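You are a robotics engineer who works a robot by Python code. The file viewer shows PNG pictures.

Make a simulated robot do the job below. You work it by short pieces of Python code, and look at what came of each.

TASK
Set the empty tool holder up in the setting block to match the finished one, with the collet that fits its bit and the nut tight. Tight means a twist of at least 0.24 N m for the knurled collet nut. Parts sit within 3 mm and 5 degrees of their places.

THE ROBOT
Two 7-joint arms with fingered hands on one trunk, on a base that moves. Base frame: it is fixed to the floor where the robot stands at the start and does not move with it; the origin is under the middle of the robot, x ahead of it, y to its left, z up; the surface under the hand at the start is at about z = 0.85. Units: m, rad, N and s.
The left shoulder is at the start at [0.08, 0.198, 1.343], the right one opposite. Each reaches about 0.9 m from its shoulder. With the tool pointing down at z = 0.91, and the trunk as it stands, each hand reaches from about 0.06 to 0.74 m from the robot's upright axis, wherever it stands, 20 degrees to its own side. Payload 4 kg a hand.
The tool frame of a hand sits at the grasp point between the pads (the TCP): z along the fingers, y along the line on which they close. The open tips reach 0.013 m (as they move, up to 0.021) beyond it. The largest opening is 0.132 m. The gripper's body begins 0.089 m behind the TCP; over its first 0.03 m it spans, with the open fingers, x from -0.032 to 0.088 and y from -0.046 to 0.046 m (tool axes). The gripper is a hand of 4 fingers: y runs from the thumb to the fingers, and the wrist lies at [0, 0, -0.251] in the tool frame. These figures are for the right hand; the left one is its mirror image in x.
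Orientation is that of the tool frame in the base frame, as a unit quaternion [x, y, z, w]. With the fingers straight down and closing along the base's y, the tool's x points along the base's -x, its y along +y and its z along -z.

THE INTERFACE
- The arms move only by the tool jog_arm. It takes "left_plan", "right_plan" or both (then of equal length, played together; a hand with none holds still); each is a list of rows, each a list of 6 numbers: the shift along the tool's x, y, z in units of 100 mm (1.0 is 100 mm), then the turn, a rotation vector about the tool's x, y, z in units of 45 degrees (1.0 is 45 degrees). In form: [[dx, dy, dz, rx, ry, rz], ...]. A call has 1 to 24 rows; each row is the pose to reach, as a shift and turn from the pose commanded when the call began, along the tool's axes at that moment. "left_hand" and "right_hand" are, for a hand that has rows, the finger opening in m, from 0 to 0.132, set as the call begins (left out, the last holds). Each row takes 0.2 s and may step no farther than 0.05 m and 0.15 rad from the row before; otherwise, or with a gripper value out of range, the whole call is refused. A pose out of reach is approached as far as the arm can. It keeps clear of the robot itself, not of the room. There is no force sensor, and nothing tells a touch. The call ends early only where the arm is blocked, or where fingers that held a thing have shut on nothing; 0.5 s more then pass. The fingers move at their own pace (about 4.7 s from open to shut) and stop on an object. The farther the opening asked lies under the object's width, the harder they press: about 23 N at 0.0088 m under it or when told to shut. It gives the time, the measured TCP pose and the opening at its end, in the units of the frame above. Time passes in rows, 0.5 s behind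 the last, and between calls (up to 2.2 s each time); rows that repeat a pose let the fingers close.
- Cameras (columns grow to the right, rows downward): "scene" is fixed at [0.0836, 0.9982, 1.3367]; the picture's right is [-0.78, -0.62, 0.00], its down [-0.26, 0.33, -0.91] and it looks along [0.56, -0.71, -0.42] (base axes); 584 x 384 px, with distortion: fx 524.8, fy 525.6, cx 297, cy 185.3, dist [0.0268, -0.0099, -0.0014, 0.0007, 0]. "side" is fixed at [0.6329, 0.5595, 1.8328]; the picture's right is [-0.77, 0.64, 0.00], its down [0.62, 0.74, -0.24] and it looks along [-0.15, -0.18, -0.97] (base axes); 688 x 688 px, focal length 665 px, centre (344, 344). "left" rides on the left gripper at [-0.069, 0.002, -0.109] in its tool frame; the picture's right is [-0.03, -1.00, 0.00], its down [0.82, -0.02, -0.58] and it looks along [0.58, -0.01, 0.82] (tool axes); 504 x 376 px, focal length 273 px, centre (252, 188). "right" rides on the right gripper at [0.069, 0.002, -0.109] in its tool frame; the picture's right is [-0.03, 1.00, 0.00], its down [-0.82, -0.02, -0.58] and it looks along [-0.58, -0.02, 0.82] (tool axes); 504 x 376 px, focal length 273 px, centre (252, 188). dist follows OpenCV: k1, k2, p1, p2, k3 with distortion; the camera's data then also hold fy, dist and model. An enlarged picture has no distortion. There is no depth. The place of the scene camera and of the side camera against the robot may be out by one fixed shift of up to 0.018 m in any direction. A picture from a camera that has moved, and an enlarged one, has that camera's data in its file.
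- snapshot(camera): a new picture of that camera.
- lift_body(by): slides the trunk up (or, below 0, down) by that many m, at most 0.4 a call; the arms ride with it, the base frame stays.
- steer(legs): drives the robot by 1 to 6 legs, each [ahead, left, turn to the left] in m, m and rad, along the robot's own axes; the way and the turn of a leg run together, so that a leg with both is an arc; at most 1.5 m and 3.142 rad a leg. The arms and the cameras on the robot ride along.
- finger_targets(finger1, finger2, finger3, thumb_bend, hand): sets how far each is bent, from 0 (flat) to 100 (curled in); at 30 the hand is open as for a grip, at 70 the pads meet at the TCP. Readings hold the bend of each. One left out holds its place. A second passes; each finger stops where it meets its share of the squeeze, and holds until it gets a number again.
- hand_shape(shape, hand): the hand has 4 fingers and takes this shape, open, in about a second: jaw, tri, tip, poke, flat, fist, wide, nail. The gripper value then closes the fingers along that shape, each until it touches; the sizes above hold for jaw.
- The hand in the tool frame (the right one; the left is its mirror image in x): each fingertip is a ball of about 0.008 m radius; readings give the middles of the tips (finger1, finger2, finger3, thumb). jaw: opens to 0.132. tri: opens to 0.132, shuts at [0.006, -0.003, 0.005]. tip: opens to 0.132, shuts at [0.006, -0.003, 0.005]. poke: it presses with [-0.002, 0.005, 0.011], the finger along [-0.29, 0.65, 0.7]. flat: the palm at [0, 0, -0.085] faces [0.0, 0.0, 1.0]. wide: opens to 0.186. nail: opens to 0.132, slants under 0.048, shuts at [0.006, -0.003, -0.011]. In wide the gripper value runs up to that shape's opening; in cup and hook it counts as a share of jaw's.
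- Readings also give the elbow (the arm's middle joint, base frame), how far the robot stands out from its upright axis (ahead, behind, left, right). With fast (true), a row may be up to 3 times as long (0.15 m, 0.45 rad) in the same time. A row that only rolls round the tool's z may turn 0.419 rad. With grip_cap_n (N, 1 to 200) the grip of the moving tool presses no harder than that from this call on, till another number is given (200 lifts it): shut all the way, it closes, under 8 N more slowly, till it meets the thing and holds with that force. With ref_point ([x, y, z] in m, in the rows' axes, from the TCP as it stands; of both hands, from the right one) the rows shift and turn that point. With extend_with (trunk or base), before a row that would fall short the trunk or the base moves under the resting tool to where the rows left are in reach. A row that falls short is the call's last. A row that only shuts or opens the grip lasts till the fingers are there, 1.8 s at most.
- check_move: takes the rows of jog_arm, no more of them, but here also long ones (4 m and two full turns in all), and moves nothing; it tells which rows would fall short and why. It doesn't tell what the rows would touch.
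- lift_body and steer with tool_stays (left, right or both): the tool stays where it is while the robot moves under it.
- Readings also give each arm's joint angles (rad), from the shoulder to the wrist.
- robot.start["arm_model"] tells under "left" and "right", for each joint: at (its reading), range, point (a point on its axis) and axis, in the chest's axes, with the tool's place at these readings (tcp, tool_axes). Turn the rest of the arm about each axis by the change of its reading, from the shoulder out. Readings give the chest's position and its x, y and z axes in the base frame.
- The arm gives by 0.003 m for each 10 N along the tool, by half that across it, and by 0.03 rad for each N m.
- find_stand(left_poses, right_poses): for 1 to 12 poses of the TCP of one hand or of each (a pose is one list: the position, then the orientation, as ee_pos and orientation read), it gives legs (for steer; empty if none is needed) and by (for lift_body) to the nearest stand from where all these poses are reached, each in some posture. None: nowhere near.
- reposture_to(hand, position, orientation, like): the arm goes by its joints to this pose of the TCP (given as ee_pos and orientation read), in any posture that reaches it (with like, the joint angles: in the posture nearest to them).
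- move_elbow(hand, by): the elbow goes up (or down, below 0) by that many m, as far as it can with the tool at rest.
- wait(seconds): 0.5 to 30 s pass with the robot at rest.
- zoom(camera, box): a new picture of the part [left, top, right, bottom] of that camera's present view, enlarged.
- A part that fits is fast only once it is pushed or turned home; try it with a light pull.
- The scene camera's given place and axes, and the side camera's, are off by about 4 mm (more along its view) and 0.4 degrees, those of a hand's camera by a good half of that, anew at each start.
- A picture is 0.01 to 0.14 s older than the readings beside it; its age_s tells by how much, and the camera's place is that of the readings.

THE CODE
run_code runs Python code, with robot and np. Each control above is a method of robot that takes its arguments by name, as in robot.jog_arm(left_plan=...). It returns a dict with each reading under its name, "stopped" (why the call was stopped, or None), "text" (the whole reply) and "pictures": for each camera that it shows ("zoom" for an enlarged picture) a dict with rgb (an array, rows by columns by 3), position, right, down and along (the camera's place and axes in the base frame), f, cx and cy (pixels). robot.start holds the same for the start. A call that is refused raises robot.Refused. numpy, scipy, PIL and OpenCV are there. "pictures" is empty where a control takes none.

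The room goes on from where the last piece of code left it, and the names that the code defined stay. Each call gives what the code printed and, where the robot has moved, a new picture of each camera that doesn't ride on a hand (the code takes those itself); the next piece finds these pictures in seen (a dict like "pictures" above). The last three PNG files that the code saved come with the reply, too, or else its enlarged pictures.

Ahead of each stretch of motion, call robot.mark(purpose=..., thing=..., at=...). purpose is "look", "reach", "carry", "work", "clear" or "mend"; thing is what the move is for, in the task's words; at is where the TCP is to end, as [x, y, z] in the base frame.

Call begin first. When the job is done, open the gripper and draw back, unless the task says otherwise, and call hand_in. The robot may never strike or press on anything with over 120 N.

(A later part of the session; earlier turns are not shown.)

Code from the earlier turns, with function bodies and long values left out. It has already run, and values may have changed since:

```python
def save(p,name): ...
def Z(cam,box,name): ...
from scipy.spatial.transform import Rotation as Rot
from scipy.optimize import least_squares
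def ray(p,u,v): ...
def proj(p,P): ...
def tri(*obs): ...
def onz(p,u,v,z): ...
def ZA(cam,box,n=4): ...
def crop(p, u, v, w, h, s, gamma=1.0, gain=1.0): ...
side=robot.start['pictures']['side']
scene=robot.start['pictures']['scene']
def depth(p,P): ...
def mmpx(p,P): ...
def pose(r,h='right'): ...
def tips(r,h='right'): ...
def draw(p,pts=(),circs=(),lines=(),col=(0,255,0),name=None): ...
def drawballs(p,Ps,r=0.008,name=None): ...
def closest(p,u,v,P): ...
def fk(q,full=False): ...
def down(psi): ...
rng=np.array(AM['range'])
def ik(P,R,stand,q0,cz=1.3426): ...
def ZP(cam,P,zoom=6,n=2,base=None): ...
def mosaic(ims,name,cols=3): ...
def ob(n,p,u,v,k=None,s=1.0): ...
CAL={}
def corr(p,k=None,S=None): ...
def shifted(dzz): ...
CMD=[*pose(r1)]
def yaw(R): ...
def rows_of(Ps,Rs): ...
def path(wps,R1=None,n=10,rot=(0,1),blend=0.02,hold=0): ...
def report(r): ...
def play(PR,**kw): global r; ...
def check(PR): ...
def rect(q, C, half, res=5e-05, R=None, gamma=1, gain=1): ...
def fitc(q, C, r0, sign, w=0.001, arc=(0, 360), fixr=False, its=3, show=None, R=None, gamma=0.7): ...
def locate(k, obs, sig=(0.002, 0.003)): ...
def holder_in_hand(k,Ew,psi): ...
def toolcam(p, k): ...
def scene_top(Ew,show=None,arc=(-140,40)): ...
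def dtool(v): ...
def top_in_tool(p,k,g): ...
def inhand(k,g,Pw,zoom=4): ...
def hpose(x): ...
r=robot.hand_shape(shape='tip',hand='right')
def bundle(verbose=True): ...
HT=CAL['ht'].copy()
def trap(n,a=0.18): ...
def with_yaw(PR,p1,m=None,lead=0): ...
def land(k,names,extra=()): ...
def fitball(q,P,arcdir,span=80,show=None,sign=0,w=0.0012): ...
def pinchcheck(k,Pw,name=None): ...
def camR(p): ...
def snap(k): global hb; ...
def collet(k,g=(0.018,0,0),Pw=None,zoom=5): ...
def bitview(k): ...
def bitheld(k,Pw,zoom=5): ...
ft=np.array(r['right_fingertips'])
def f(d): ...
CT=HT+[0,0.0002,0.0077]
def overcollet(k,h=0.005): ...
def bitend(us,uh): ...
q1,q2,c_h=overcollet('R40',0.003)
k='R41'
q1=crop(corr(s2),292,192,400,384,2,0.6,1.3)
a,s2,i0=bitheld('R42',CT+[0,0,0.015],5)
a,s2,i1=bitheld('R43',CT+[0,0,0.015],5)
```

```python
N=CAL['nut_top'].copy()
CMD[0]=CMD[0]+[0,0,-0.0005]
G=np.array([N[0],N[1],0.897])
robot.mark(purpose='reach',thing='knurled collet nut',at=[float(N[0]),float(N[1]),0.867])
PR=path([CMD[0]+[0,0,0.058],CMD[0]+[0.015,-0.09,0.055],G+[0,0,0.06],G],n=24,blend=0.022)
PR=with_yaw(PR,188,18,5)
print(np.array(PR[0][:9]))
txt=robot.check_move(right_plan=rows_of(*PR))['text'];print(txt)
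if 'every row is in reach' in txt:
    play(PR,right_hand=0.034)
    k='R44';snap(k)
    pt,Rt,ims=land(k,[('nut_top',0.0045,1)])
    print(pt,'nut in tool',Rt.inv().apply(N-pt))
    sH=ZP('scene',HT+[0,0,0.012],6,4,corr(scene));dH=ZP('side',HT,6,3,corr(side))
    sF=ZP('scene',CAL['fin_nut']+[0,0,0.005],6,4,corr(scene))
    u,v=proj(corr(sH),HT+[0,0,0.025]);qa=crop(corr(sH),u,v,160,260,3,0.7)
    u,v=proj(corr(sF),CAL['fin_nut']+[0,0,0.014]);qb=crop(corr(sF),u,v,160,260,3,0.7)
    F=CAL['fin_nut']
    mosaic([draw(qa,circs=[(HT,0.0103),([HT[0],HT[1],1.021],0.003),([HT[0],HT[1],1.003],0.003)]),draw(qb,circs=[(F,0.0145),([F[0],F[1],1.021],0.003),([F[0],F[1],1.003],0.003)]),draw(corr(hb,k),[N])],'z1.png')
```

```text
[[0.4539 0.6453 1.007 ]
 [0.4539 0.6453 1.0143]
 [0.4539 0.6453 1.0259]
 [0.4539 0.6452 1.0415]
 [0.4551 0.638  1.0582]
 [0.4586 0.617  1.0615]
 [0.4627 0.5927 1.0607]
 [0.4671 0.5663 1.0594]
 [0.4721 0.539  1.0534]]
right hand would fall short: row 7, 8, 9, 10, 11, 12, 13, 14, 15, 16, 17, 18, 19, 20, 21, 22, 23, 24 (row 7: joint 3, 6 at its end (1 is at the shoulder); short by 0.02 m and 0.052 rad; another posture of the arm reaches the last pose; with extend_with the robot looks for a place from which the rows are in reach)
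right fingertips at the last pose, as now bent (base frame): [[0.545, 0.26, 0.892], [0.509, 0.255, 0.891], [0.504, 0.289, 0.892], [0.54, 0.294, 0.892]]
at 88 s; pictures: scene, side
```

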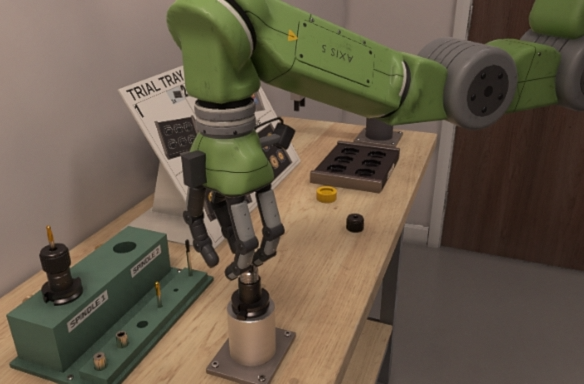

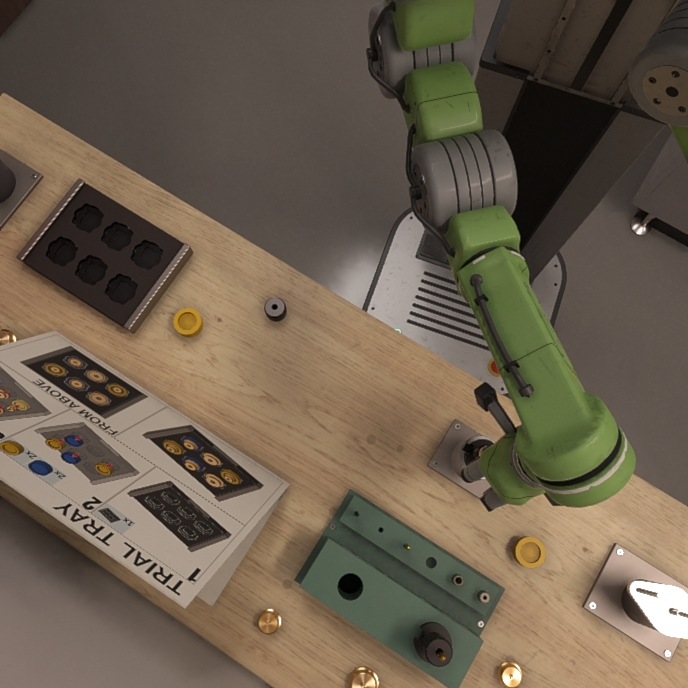

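```python
PR=path([CMD[0]+[0,0,0.05],[0.49,0.57,1.035],[0.535,0.41,0.955],G+[0,0,0.018],G],n=24,blend=0.018)
PR=with_yaw(PR,188,18,5)
print(np.array(PR[0][:9]))
txt=robot.check_move(right_plan=rows_of(*PR))['text'];print(txt)
def compare():
    global sH,dH,sF
    sH=ZP('scene',HT+[0,0,0.012],6,4,corr(scene));dH=ZP('side',HT,6,3,corr(side))
    sF=ZP('scene',CAL['fin_nut']+[0,0,0.002],6,4,corr(scene))
    u,v=proj(corr(sH),HT+[0,0,0.018]);qa=crop(corr(sH),u,v,200,330,2.5,0.7)
    u,v=proj(corr(sF),CAL['fin_nut']+[0,0,0.007]);qb=crop(corr(sF),u,v,230,330,2.5,0.7)
    F=CAL['fin_nut'];pr=[(1.021,0.003),(1.003,0.003),(0.991,0.0145),(0.968,0.0162)]
    return [draw(qa,circs=[([HT[0],HT[1],z],rr) for z,rr in pr]),draw(qb,circs=[([F[0],F[1],z],rr) for z,rr in pr])]
if 'every row is in reach' in txt:
    play(PR,right_hand=0.034)
    k='R44';snap(k)
    pt,Rt,ims=land(k,[('nut_top',0.0045,1)])
    print(pt,'nut in tool',Rt.inv().apply(N-pt))
    mosaic(compare()+[draw(corr(hb,k),[N])],'z1.png')
```

```text
[[0.4539 0.6453 1.0068]
 [0.4539 0.6453 1.0137]
 [0.4539 0.6453 1.0246]
 [0.454  0.6451 1.0391]
 [0.4586 0.6356 1.0511]
 [0.4673 0.6174 1.0473]
 [0.477  0.5971 1.042 ]
 [0.4872 0.5751 1.0359]
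 [0.4952 0.5517 1.0258]]
right hand would fall short: row 17 (row 17: the arm would meet the robot's body; short by 0.008 m and 0.035 rad; another posture of the arm reaches the last pose; with extend_with the robot looks for a place from which the rows are in reach)
right fingertips at the last pose, as now bent (base frame): [[0.545, 0.26, 0.892], [0.509, 0.255, 0.891], [0.504, 0.289, 0.892], [0.54, 0.294, 0.892]]
at 88 s; pictures: scene, side
```

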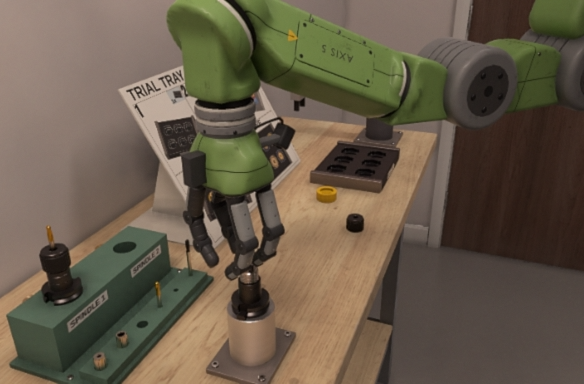

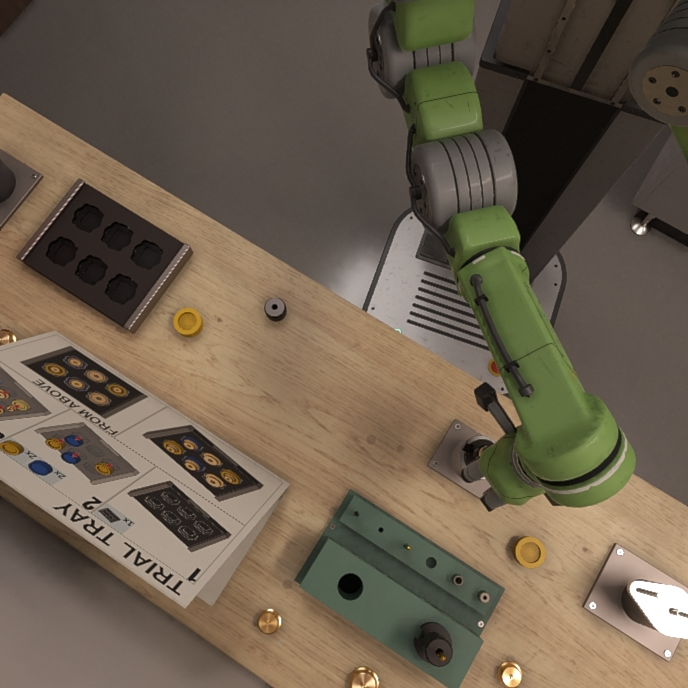

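```python
ok=False
for w in (0.0,0.02,0.04):
    wps=[CMD[0]+[0,0,0.05],[0.50,0.57,1.035],[0.565+w,0.41,0.955],[0.55+w,0.30,0.918],G+[0,0,0.012],G]
    PR=with_yaw(path(wps,n=24,blend=0.02),188,18,5)
    txt=robot.check_move(right_plan=rows_of(*PR))['text'];print(w,txt)
    if 'every row is in reach' in txt:ok=True;break
t2=robot.check_move(right_plan=rows_of(PR[0][:-1]+[np.array([N[0],N[1],0.866])],PR[1]))['text'];print(t2)
if ok and 'every row is in reach' in t2:
    play(PR,right_hand=0.034)
    k='R44';snap(k)
    pt,Rt,ims=land(k,[('nut_top',0.0045,1)])
    print(pt,'nut in tool',Rt.inv().apply(N-pt))
    mosaic(compare()+[draw(corr(hb,k),[N])],'z1.png')
```

```text
0.0 right hand would fall short: row 17, 21 (row 17: the arm would meet the robot's body; short by 0.015 m and 0.07 rad; another posture of the arm reaches the last pose; with extend_with the robot looks for a place from which the rows are in reach)
right fingertips at the last pose, as now bent (base frame): [[0.545, 0.26, 0.892], [0.509, 0.255, 0.891], [0.504, 0.289, 0.892], [0.54, 0.294, 0.892]]
0.02 right hand would fall short: row 19 (row 19: the arm would meet the robot's body; short by 0.018 m and 0.105 rad; another posture of the arm reaches the last pose; with extend_with the robot looks for a place from which the rows are in reach)
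right fingertips at the last pose, as now bent (base frame): [[0.545, 0.26, 0.892], [0.509, 0.255, 0.891], [0.504, 0.289, 0.892], [0.54, 0.294, 0.892]]
0.04 right hand would fall short: row 20 (row 20: the arm would meet the robot's body; short by 0.02 m and 0.122 rad; another posture of the arm reaches the last pose; with extend_with the robot looks for a place from which the rows are in reach)
right fingertips at the last pose, as now bent (base frame): [[0.545, 0.26, 0.892], [0.509, 0.255, 0.891], [0.504, 0.289, 0.892], [0.54, 0.294, 0.892]]
right hand would fall short: row 20 (row 20: the arm would meet the robot's body; short by 0.02 m and 0.122 rad; another posture of the arm reaches the last pose; with extend_with the robot looks for a place from which the rows are in reach)
right fingertips at the last pose, as now bent (base frame): [[0.545, 0.26, 0.861], [0.509, 0.255, 0.86], [0.504, 0.289, 0.861], [0.54, 0.294, 0.861]]
at 88 s; pictures: scene, side
```

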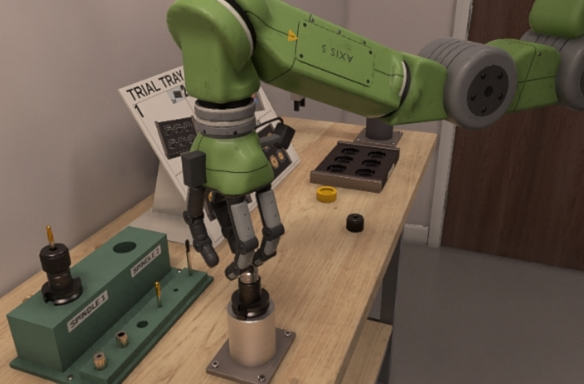

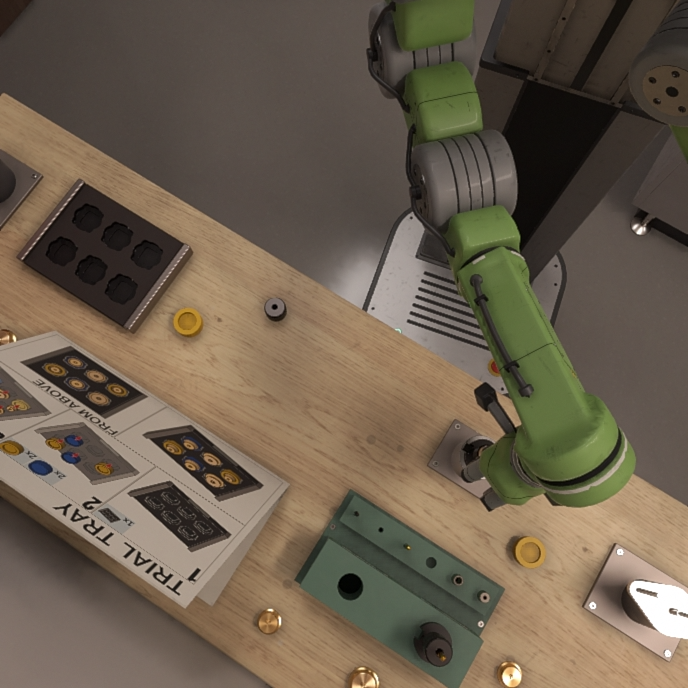

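```python
good=[]
for w1,w2 in [([0.50,0.50,0.985],[0.52,0.38,0.91]),([0.51,0.50,0.97],[0.535,0.38,0.90]),([0.51,0.50,0.99],[0.54,0.36,0.915]),([0.49,0.50,0.96],[0.505,0.40,0.90]),([0.52,0.50,0.99],[0.56,0.36,0.905])]:
  for psi in (188,175):
    wps=[CMD[0]+[0,0,0.05],[0.475,0.59,1.04],w1,w2,G]
    PR=with_yaw(path(wps,n=24,blend=0.02),psi,18,5)
    txt=robot.check_move(right_plan=rows_of(*PR))['text'];print(w1,w2,psi,txt[:150])
    if 'every row is in reach' in txt:good.append(PR)
q=np.array(r['right_joint angles'])
for P in ([0.52,0.38,0.91],G,[N[0],N[1],0.866]):
    q,e=ik(P,down(150),(0.0795,0.3685,30.2),q,1.341);print(q,e)
```

```text
[0.5, 0.5, 0.985] [0.52, 0.38, 0.91] 188 right hand would fall short: row 18 (row 18: the arm would meet the robot's body; short by 0.012 m and 0.052 rad; another posture of the arm reaches t
[0.5, 0.5, 0.985] [0.52, 0.38, 0.91] 175 right hand would fall short: row 18 (row 18: the arm would meet the robot's body; short by 0.012 m and 0.052 rad; another posture of the arm reaches t
[0.51, 0.5, 0.97] [0.535, 0.38, 0.9] 188 right hand would fall short: row 18 (row 18: the arm would meet the robot's body; short by 0.015 m and 0.07 rad; another posture of the arm reaches th
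[0.51, 0.5, 0.97] [0.535, 0.38, 0.9] 175 right hand would fall short: row 18 (row 18: the arm would meet the robot's body; short by 0.015 m and 0.07 rad; another posture of the arm reaches th
[0.51, 0.5, 0.99] [0.54, 0.36, 0.915] 188 right hand would fall short: row 18 (row 18: the arm would meet the robot's body; short by 0.021 m and 0.105 rad; another posture of the arm reaches t
[0.51, 0.5, 0.99] [0.54, 0.36, 0.915] 175 right hand would fall short: row 18 (row 18: the arm would meet the robot's body; short by 0.021 m and 0.087 rad; another posture of the arm reaches t
[0.49, 0.5, 0.96] [0.505, 0.4, 0.9] 188 right hand would fall short: row 18 (row 18: the arm would meet the robot's body; short by 0.007 m and 0.035 rad; another posture of the arm reaches t
[0.49, 0.5, 0.96] [0.505, 0.4, 0.9] 175 right hand would fall short: row 18 (row 18: the arm would meet the robot's body; short by 0.007 m and 0.035 rad; another posture of the arm reaches t
[0.52, 0.5, 0.99] [0.56, 0.36, 0.905] 188 right hand would fall short: row 17 (row 17: the arm would meet the robot's body; short by 0.003 m and 0.017 rad; another posture of the arm reaches t
[0.52, 0.5, 0.99] [0.56, 0.36, 0.905] 175 right hand would fall short: row 18 (row 18: the arm would meet the robot's body; short by 0.023 m and 0.105 rad; another posture of the arm reaches t
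[ 0.0408 -0.9046  1.6002  1.0887  2.3397  2.2382 -1.3617] 2.332892766756255e-05
[ 0.3885 -1.0559  1.6141  1.1729  2.3926  2.1512 -1.6559] 6.515914836516553e-06
[ 0.3888 -1.0039  1.5241  1.1488  2.4475  2.0559 -1.6012] 1.823690077375404e-06
at 88 s; pictures: scene, side
```

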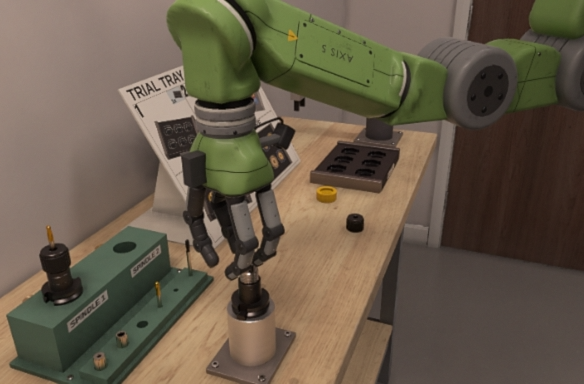

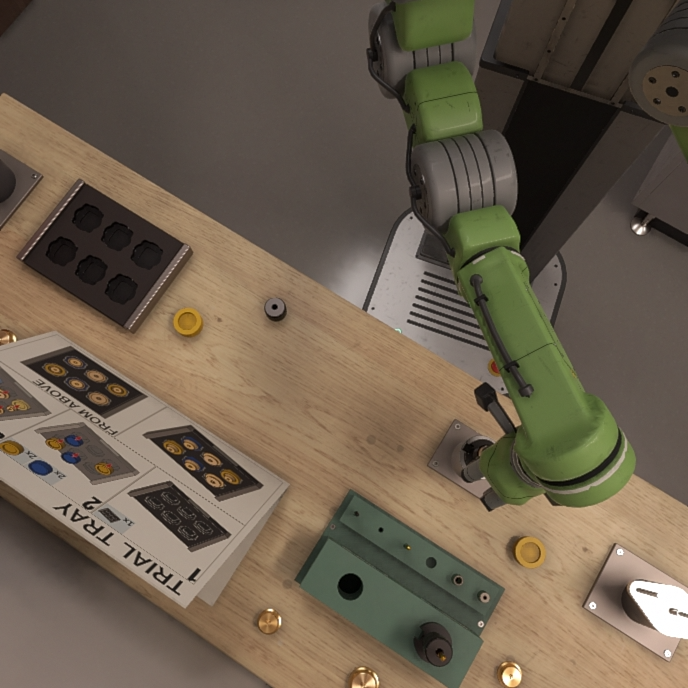

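```python
play(path([CMD[0]+[0,0,0.05],[0.475,0.595,1.045]],n=8,blend=0.015),right_hand=0.034,grip_cap_n=200)
q0=np.array(r['right_joint angles'])
stand=(0.0795,0.3685,30.2);cz=r['chest position'][2]
G=np.array([N[0],N[1],0.915])
q1_,e=ik(G,down(190),stand,np.array([0.39,-0.55,1.0,1.65,2.1,2.5,-2.6]),cz);print(q1_,e)
Rz=Rot.from_euler('z',stand[2],degrees=True);o=np.array([stand[0],stand[1],cz])
for f in np.linspace(0,1,11):
    t_,Rm,pts=fk(q0+(q1_-q0)*f,True);print(round(f,1),o+Rz.apply(t_),'tool z',Rz.apply(Rm[:,2]).round(2),'elbow',o+Rz.apply(pts[3]))
mosaic(compare(),'z1.png')
```

```text
t 90.2 stopped None pos [0.4738 0.5957 1.0457] yaw 85.06 err mm [-1.2  0.7  0.7] rot err mrad [-0.1 -2.8  1. ] open 0.0344
   q [-0.478, -0.201, 1.662, 0.585, 1.897, 2.805, -0.152] chest z 1.3378 tips [[0.0177, 0.0245, 0.0061], [-0.0186, 0.0254, 0.0047], [-0.0184, -0.0253, 0.0045], [0.0178, -0.0246, 0.0049]] [60.0, 60.0, 60.0, 59.0]
[ 0.3883 -0.7327  1.1413  1.5868  2.0281  2.6566 -2.7188] 7.194624508409954e-06
0.0 [0.475  0.5945 1.0478] tool z [ 0.  0. -1.] elbow [0.3203 0.3514 1.1909]
0.1 [0.5008 0.5675 1.0303] tool z [ 0.  0. -1.] elbow [0.3253 0.3384 1.1749]
0.2 [0.5224 0.5374 1.0132] tool z [ 0. -0. -1.] elbow [0.3275 0.3242 1.1593]
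0.3 [0.5395 0.505  0.9968] tool z [ 0. -0. -1.] elbow [0.3265 0.3092 1.1444]
0.4 [0.5517 0.4709 0.9812] tool z [ 0. -0. -1.] elbow [0.3223 0.2941 1.1303]
0.5 [0.559  0.436  0.9666] tool z [ 0. -0. -1.] elbow [0.3148 0.2794 1.1172]
0.6 [0.5613 0.4009 0.9533] tool z [ 0. -0. -1.] elbow [0.304  0.2658 1.1053]
0.7 [0.5587 0.3665 0.9413] tool z [-0. -0. -1.] elbow [0.2902 0.254  1.0949]
0.8 [0.5514 0.3335 0.9308] tool z [-0. -0. -1.] elbow [0.2737 0.2444 1.0859]
0.9 [0.5398 0.3026 0.922 ] tool z [-0. -0. -1.] elbow [0.2549 0.2375 1.0786]
1.0 [0.5244 0.2743 0.915 ] tool z [ 0.  0. -1.] elbow [0.2343 0.234  1.0731]
at 90 s; pictures: scene, side, z1.png
```

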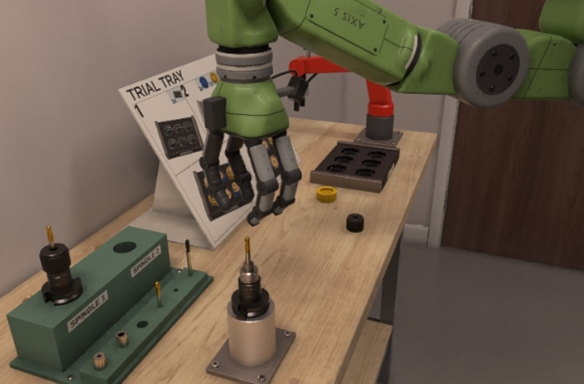

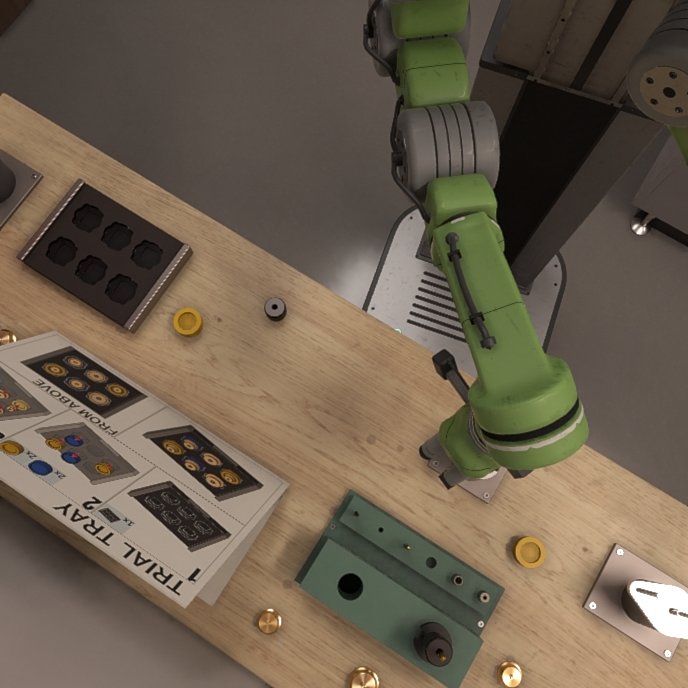

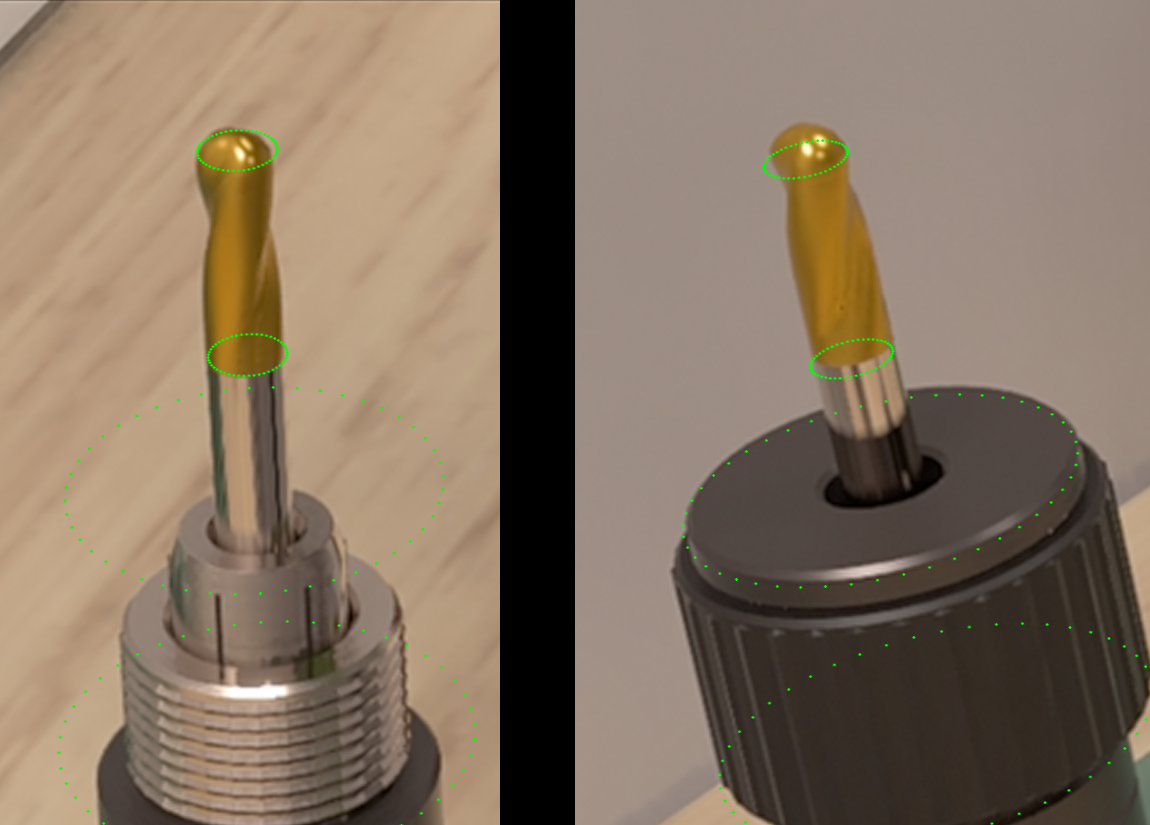

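```python
r=robot.reposture_to(hand='right',position=[float(x) for x in G],orientation=[float(x) for x in down(190).as_quat()],like=[float(x) for x in q1_])
CMD[0]=G.copy();CMD[1]=down(190);report(r)
k='R44';snap(k)
pt,Rt,ims=land(k,[('nut_top',0.0045,1)])
print(pt,'nut in tool',Rt.inv().apply(N-pt))
s2=ZP('scene',N+[0,0,0.025],6,2,corr(scene))
ft=np.array(r['right_fingertips']);ft[:,0]=np.sign(ft[:,0])*0.018
mosaic([drawballs(crop(corr(s2),292,192,400,384,1.5,0.7),pt+Rt.apply(ft)),draw(crop(corr(hb,k),252,188,400,376,1.5,0.7),[N])]+ims,'z1.png')
dH=ZP('side',HT,6,3,corr(side));u,v=proj(corr(dH),HT)
draw(crop(corr(dH),u,v,300,300,2.5,0.7),circs=[([HT[0],HT[1],1.02],0.003)],name='z2.png')
check(path([[N[0],N[1],0.867]],n=7))
```

```text
Traceback (most recent call last):
  File "code70", line 2, in <module>
    r=robot.reposture_to(hand='right',position=[float(x) for x in G],orientation=[float(x) for x in down(190).as_quat()],like=[float(x) for x in q1_])
Refused: it found no way there; nothing moved
at 90 s; pictures: scene, side
```

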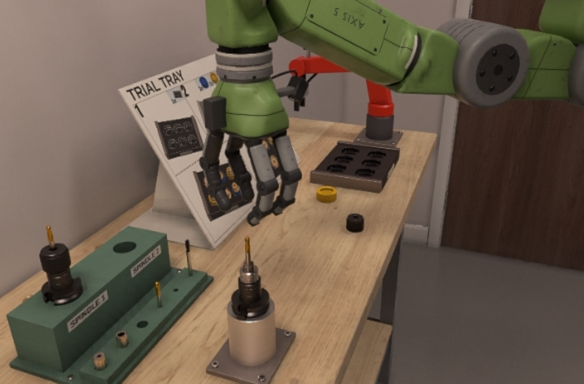

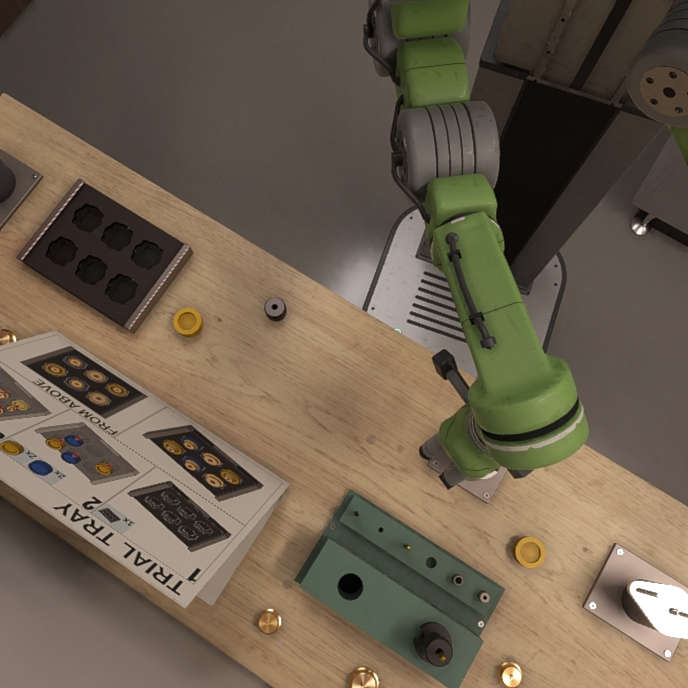

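```python
good=[]
G=np.array([N[0],N[1],0.897])
for wps in [[[0.53,0.50,0.99],[0.56,0.40,0.945],G],[[0.52,0.50,0.97],[0.56,0.38,0.905],G],[[0.53,0.50,0.98],[0.59,0.36,0.91],[0.56,0.28,0.90],G],[[0.50,0.50,0.96],[0.50,0.40,0.90],G],[G]]:
  for psi in (188,120,60):
    PR=with_yaw(path(wps,n=24,blend=0.05),psi,22,0)
    txt=robot.check_move(right_plan=rows_of(*PR))['text'];print(len(wps),psi,txt[:140].split('\n')[0])
    if 'every row is in reach' in txt:good.append(PR)
    else:
        import re;i=int(re.search(r'row (\d+)',txt).group(1))-1;print('     at',PR[0][i])
```

```text
3 188 right hand would fall short: row 16 (row 16: the arm would meet the robot's body; short by 0.004 m and 0.017 rad; another posture of the arm
     at [0.5489 0.3616 0.9304]
3 120 right hand would fall short: row 16 (row 16: the arm would meet the robot's body; short by 0.004 m and 0.0 rad; another posture of the arm r
     at [0.5489 0.3616 0.9304]
3 60 right hand would fall short: row 17 (row 17: the arm would meet the robot's body; short by 0.02 m and 0.017 rad; another posture of the arm 
     at [0.544  0.3435 0.9234]
3 188 right hand would fall short: row 17 (row 17: the arm would meet the robot's body; short by 0.018 m and 0.087 rad; another posture of the arm
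     at [0.5484 0.348  0.9032]
3 120 right hand would fall short: row 17 (row 17: the arm would meet the robot's body; short by 0.017 m and 0.035 rad; another posture of the arm
     at [0.5484 0.348  0.9032]
3 60 every row is in reach
4 188 right hand would fall short: row 19 (row 19: the arm would meet the robot's body; short by 0.019 m and 0.087 rad; another posture of the arm
     at [0.5627 0.2942 0.9016]
4 120 right hand would fall short: row 19 (row 19: the arm would meet the robot's body; short by 0.017 m and 0.035 rad; another posture of the arm
     at [0.5627 0.2942 0.9016]
4 60 right hand would fall short: row 21 (row 21: the arm would meet the robot's body; short by 0.013 m and 0.017 rad; another posture of the arm
     at [0.5416 0.277  0.8985]
3 188 right hand would fall short: row 17 (row 17: the arm would meet the robot's body; short by 0.004 m and 0.017 rad; another posture of the arm
     at [0.5098 0.3492 0.8988]
3 120 every row is in reach
3 60 right hand would fall short: row 18 (row 18: the arm would meet the robot's body; short by 0.019 m and 0.017 rad; another posture of the arm
     at [0.5133 0.3312 0.8984]
1 188 right hand would fall short: row 17 (row 17: the arm would meet the robot's body; short by 0.014 m and 0.07 rad; another posture of the arm 
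     at [0.5142 0.3402 0.9274]
1 120 right hand would fall short: row 17 (row 17: the arm would meet the robot's body; short by 0.014 m and 0.017 rad; another posture of the arm
     at [0.5142 0.3402 0.9274]
1 60 right hand would fall short: row 17 (row 17: the arm would meet the robot's body; short by 0.013 m and 0.017 rad; another posture of the arm
     at [0.5142 0.3402 0.9274]
at 90 s; pictures: scene, side
```

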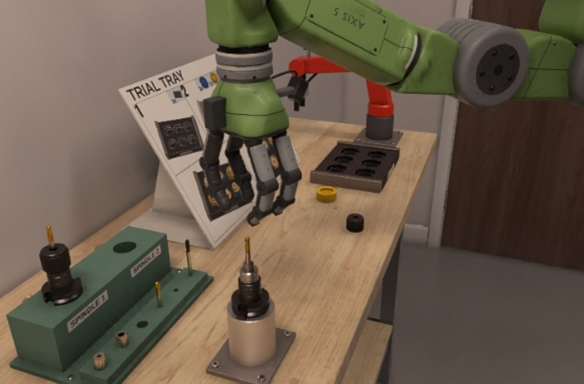

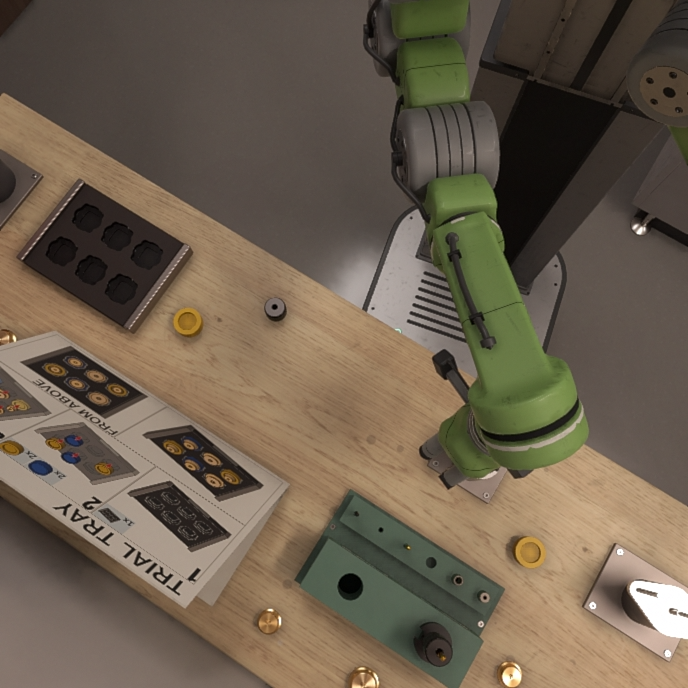

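```python
def ik2(P,R,q0,j2):
    Pl=Rz.inv().apply(np.array(P)-o);Rl=Rz.inv()*R
    def f(q):
        t,Rm=fk(q);return np.r_[(t-Pl)*10,(Rot.from_matrix(Rm)*Rl.inv()).as_rotvec(),(q[1]-j2)*0.3]
    s=least_squares(f,q0,bounds=(rng[:,0],rng[:,1]));return s.x,np.linalg.norm(s.fun[:6])
G=np.array([N[0],N[1],0.908])
for j2 in (-0.6,-0.5,-0.4,-0.3,-0.2):print(ik2(G,down(190),q1_,j2))
q2_,e=ik2(G,down(186),q1_,-0.42)
for f in np.linspace(0,1,9):
    t_,Rm,pts=fk(q0+(q2_-q0)*f,True);print(round(f,2),o+Rz.apply(t_),'tool z',Rz.apply(Rm[:,2]).round(2),'elbow',o+Rz.apply(pts[3]))
def nutlook(k):
    global pt,Rt
    snap(k)
    pt,Rt,ims=land(k,[('nut_top',0.0045,1)])
    print(pt,'nut in tool',Rt.inv().apply(N-pt))
    s2=ZP('scene',N+[0,0,0.015],6,2,corr(scene))
    ft=np.array(r['right_fingertips']);ft[:,0]=np.sign(ft[:,0])*0.018
    mosaic([drawballs(crop(corr(s2),292,192,400,384,1.5,0.7),pt+Rt.apply(ft)),draw(crop(corr(hb,k),252,188,400,376,1.5,0.7),[N])]+ims,'z1.png')
try:
    r=robot.reposture_to(hand='right',position=[float(x) for x in G],orientation=[float(x) for x in down(186).as_quat()],like=[float(x) for x in q2_])
    CMD[0]=G.copy();CMD[1]=down(186);report(r)
    nutlook('R44')
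    dH=ZP('side',HT,6,3,corr(side));u,v=proj(corr(dH),HT)
    draw(crop(corr(dH),u,v,300,300,2.5,0.7),circs=[([HT[0],HT[1],1.02],0.003)],name='z2.png')
    check(path([[N[0],N[1],0.867]],n=7))
except robot.Refused as ex:print('refused',ex)
```

```text
(array([ 0.3884, -0.6   ,  0.9224,  1.7239,  1.8905,  2.8111, -2.8564]), np.float64(3.4340738921259133e-13))
(array([ 0.3883, -0.5624,  0.8537,  1.7752,  1.8426,  2.8623, -2.9044]), np.float64(0.008052809682647825))
(array([ 0.3883, -0.5449,  0.8118,  1.8103,  1.8426,  2.8623, -2.9044]), np.float64(0.019883049416190825))
(array([ 0.3883, -0.5241,  0.7623,  1.8509,  1.8425,  2.8623, -2.9044]), np.float64(0.03305438008505988))
(array([ 0.3883, -0.4984,  0.7019,  1.8995,  1.8425,  2.8623, -2.9045]), np.float64(0.04809622272258426))
0.0 [0.475  0.5945 1.0478] tool z [ 0.  0. -1.] elbow [0.3203 0.3514 1.1909]
0.12 [0.5085 0.5628 1.0249] tool z [ 0.  0. -1.] elbow [0.3284 0.3378 1.167 ]
0.25 [0.5352 0.5254 1.0025] tool z [ 0.  0. -1.] elbow [0.3318 0.3212 1.1436]
0.38 [0.5542 0.484  0.9811] tool z [ 0.01  0.   -1.  ] elbow [0.3299 0.3029 1.1212]
0.5 [0.5648 0.44   0.9613] tool z [ 0.01  0.   -1.  ] elbow [0.3223 0.2842 1.1004]
0.62 [0.5668 0.3954 0.9436] tool z [ 0.01  0.   -1.  ] elbow [0.3088 0.2667 1.0817]
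0.75 [0.5603 0.3518 0.9284] tool z [ 0.01  0.   -1.  ] elbow [0.2899 0.2517 1.0655]
0.88 [0.546  0.3109 0.9162] tool z [ 0.01  0.   -1.  ] elbow [0.2664 0.2407 1.0523]
1.0 [0.5248 0.2743 0.9073] tool z [ 0.02  0.   -1.  ] elbow [0.2391 0.2347 1.0424]
t 92.4 stopped stopped (right hand): the arm was blocked (arm near the robot's body); the commanded pose is now the measured one pos [0.5607 0.3922 0.9452] yaw 148.06 err mm [ 36.3 117.9  37.2] rot err mrad [   3.4   12.4 -662.1] open 0.0348
   q [0.075, -0.698, 1.66, 0.909, 2.246, 2.393, -1.463] chest z 1.336 tips [[0.0177, 0.0245, 0.0061], [-0.0186, 0.0254, 0.0047], [-0.0184, -0.0253, 0.0045], [0.0178, -0.0246, 0.0049]] [59.0, 60.0, 60.0, 59.0]
   nut_top [0.25 0.23 0.  ] r 4.89 fit 0.00
pose error mm/mrad [-0.15 -0.14  0.14 -0.17  0.1  -0.08] res [0. 0.]
[0.562  0.3918 0.9469] nut in tool [0.0312 0.1195 0.0724]
every row is in reach
right fingertips at the last pose, as now bent (base frame): [[0.562, 0.362, 0.898], [0.532, 0.381, 0.899], [0.558, 0.423, 0.899], [0.589, 0.404, 0.899]]
at 92 s; pictures: scene, side, z1.png, z2.png
```

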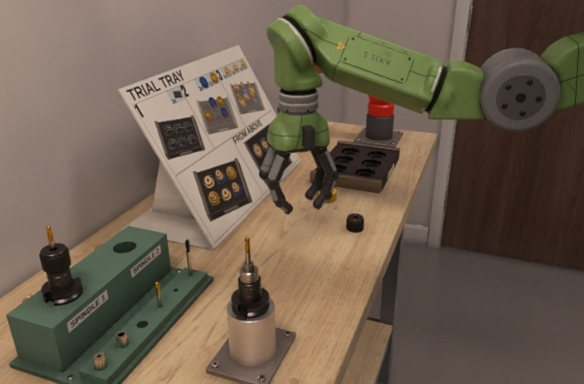

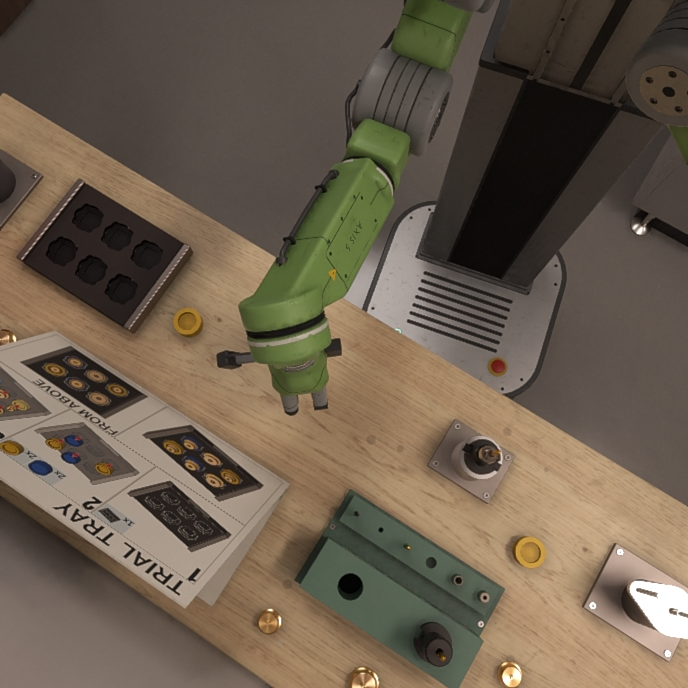

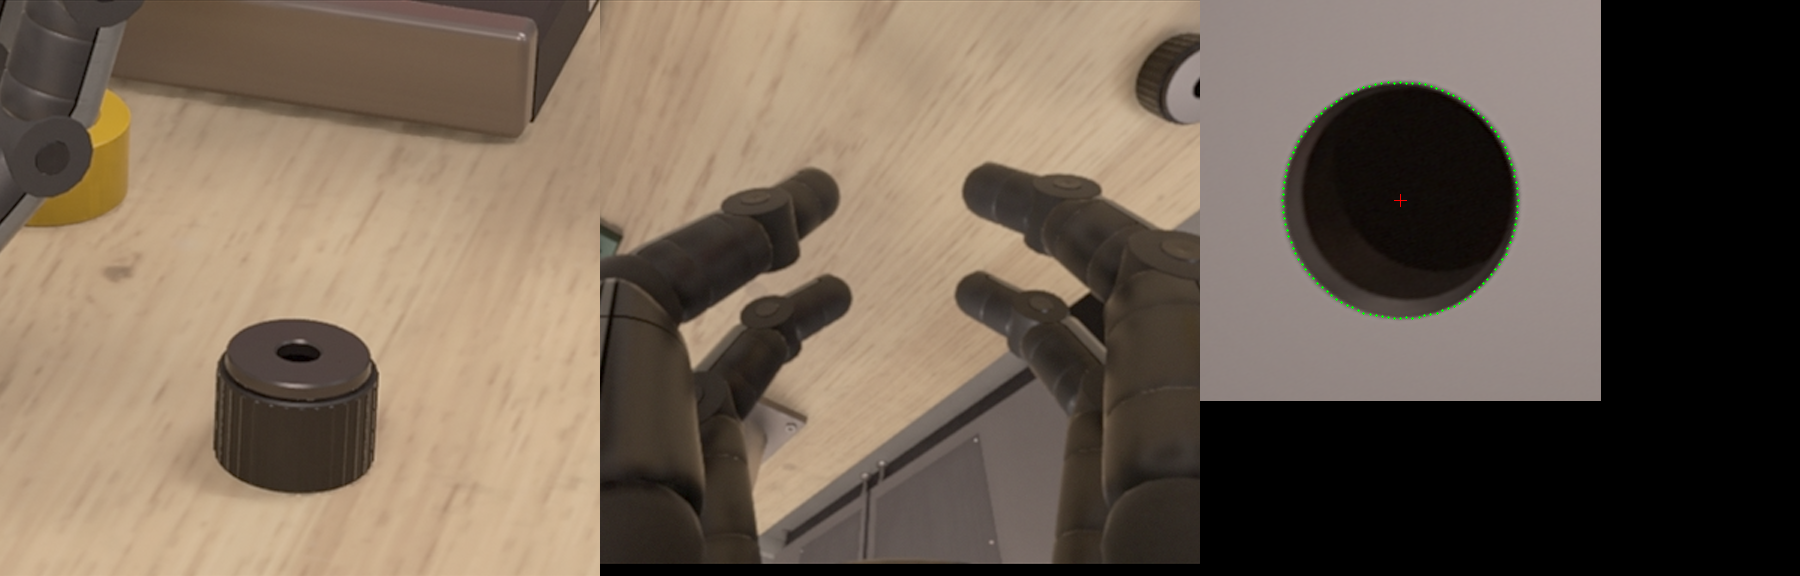

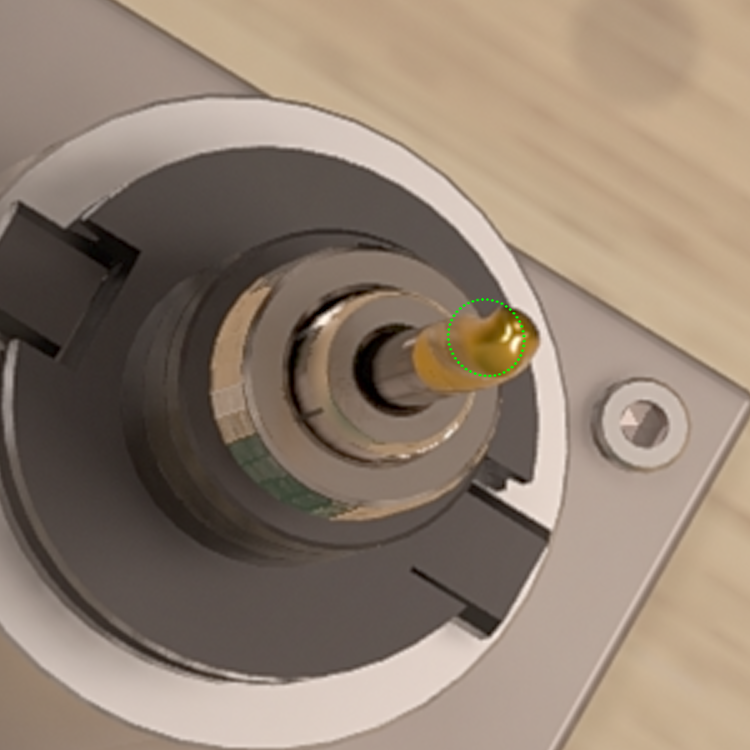

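```python
print(r['right_elbow'])
CMD[0]=(pose(r)[0]+pt)/2;CMD[1]=pose(r)[1]
robot.mark(purpose='mend',thing='knurled collet nut',at=[float(x) for x in CMD[0]])
r=robot.move_elbow(hand='right',by=-0.06);report(r);print(r['right_elbow'])
G=np.array([N[0],N[1],0.893])
PR=with_yaw(path([G+[0.004,0.012,0.018],G],n=14,blend=0.03),182,12,0);check(PR)
check((PR[0]+[np.array([N[0],N[1],z]) for z in (0.885,0.875,0.866)],PR[1]+[PR[1][-1]]*3))
```

```text
[0.2905, 0.2586, 1.1416]
t 93.3 stopped None pos [0.5602 0.3917 0.9456] yaw 148.06 err mm [-1.1 -0.3 -0.5] rot err mrad [0. 0. 0.] open 0.0348
   q [0.073, -0.696, 1.66, 0.909, 2.244, 2.395, -1.461] chest z 1.3356 tips [[0.0177, 0.0245, 0.0061], [-0.0186, 0.0254, 0.0047], [-0.0184, -0.0253, 0.0045], [0.0178, -0.0246, 0.0049]] [59.0, 60.0, 60.0, 59.0]
[0.2905, 0.2586, 1.1416]
every row is in reach
right fingertips at the last pose, as now bent (base frame): [[0.543, 0.25, 0.886], [0.507, 0.249, 0.887], [0.505, 0.299, 0.887], [0.541, 0.3, 0.887]]
every row is in reach
right fingertips at the last pose, as now bent (base frame): [[0.543, 0.25, 0.859], [0.507, 0.249, 0.86], [0.505, 0.299, 0.86], [0.541, 0.3, 0.86]]
at 93 s; pictures: scene, side
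```

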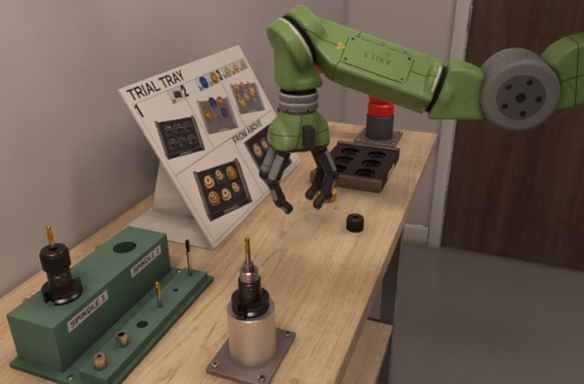

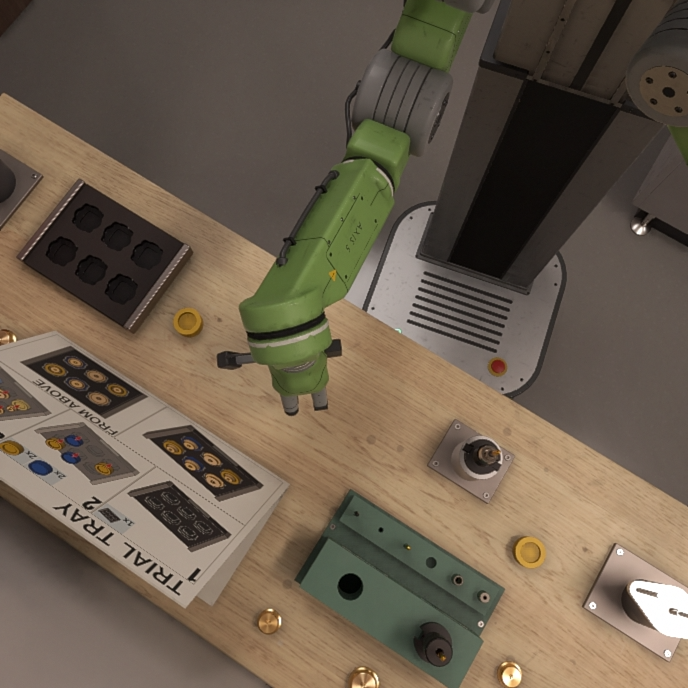

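```python
robot.mark(purpose='reach',thing='knurled collet nut',at=[float(N[0]),float(N[1]),0.867])
play(PR)
nutlook('R45')
```

```text
t 95.2 stopped stopped in row 6 (right hand): the arm was blocked (arm near the robot's body); the commanded pose is now the measured one pos [0.5525 0.3698 0.9394] yaw 157.16 err mm [28.1 95.5 46.4] rot err mrad [   0.    -2.  -433.6] open 0.0348
   q [0.115, -0.794, 1.67, 0.984, 2.257, 2.363, -1.642] chest z 1.3343 tips [[0.0177, 0.0245, 0.0061], [-0.0186, 0.0254, 0.0047], [-0.0184, -0.0253, 0.0045], [0.0178, -0.0246, 0.0049]] [59.0, 60.0, 60.0, 59.0]
time: 95.2
left_ee_pos: [-0.0124, 0.8617, 0.9865]
left_orientation: [-0.26, 0.966, -0.001, -0.001]
left_gripper_width: 0.1319
left_shape: jaw
left_bend: [30.0, 30.0, 30.0, 30.0]
left_fingertips: [[-0.0177, 0.0743, 0.0048], [0.0182, 0.0736, 0.005], [0.0181, -0.074, 0.0053], [-0.0178, -0.0742, 0.0049]]
left_joint angles: [1.25, -0.904, 1.611, 1.351, 1.852, 2.855, 2.173]
left_elbow: [0.0431, 0.5817, 1.1275]
right_ee_pos: [0.5525, 0.3698, 0.9394]
right_orientation: [0.98, -0.198, 0.001, 0.0]
right_gripper_width: 0.0348
right_shape: tip
right_bend: [59.0, 60.0, 60.0, 59.0]
right_fingertips: [[0.0177, 0.0245, 0.0061], [-0.0186, 0.0254, 0.0047], [-0.0184, -0.0253, 0.0045], [0.0178, -0.0246, 0.0049]]
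right_joint angles: [0.115, -0.794, 1.67, 0.984, 2.257, 2.363, -1.642]
right_elbow: [0.2734, 0.2476, 1.1396]
right joints allow a turn about the tool's z of: [5.061, -1.222]
trunk travel left (down, up): [-0.744, 0.096]
robot x, y, heading: [0.0803, 0.3632, 0.527]
stands out: [0.483, 0.275, 0.557, 0.319]
chest position: [0.0766, 0.3652, 1.3343]
chest axes: [[0.8641, 0.5033, -0.0012], [-0.5033, 0.8641, -0.0004], [0.0008, 0.001, 1.0]]
stopped in row 6 (right hand): the arm was blocked (arm near the robot's body); the commanded pose is now the measured one
   nut_top [0.47 1.18 0.  ] r 4.87 fit 0.00
pose error mm/mrad [-0.18 -0.9   0.46 -0.65  0.16  0.06] res [0.1 0. ]
[0.5544 0.3699 0.9397] nut in tool [0.0096 0.0998 0.0654]
at 95 s; pictures: scene, side, z1.png
```

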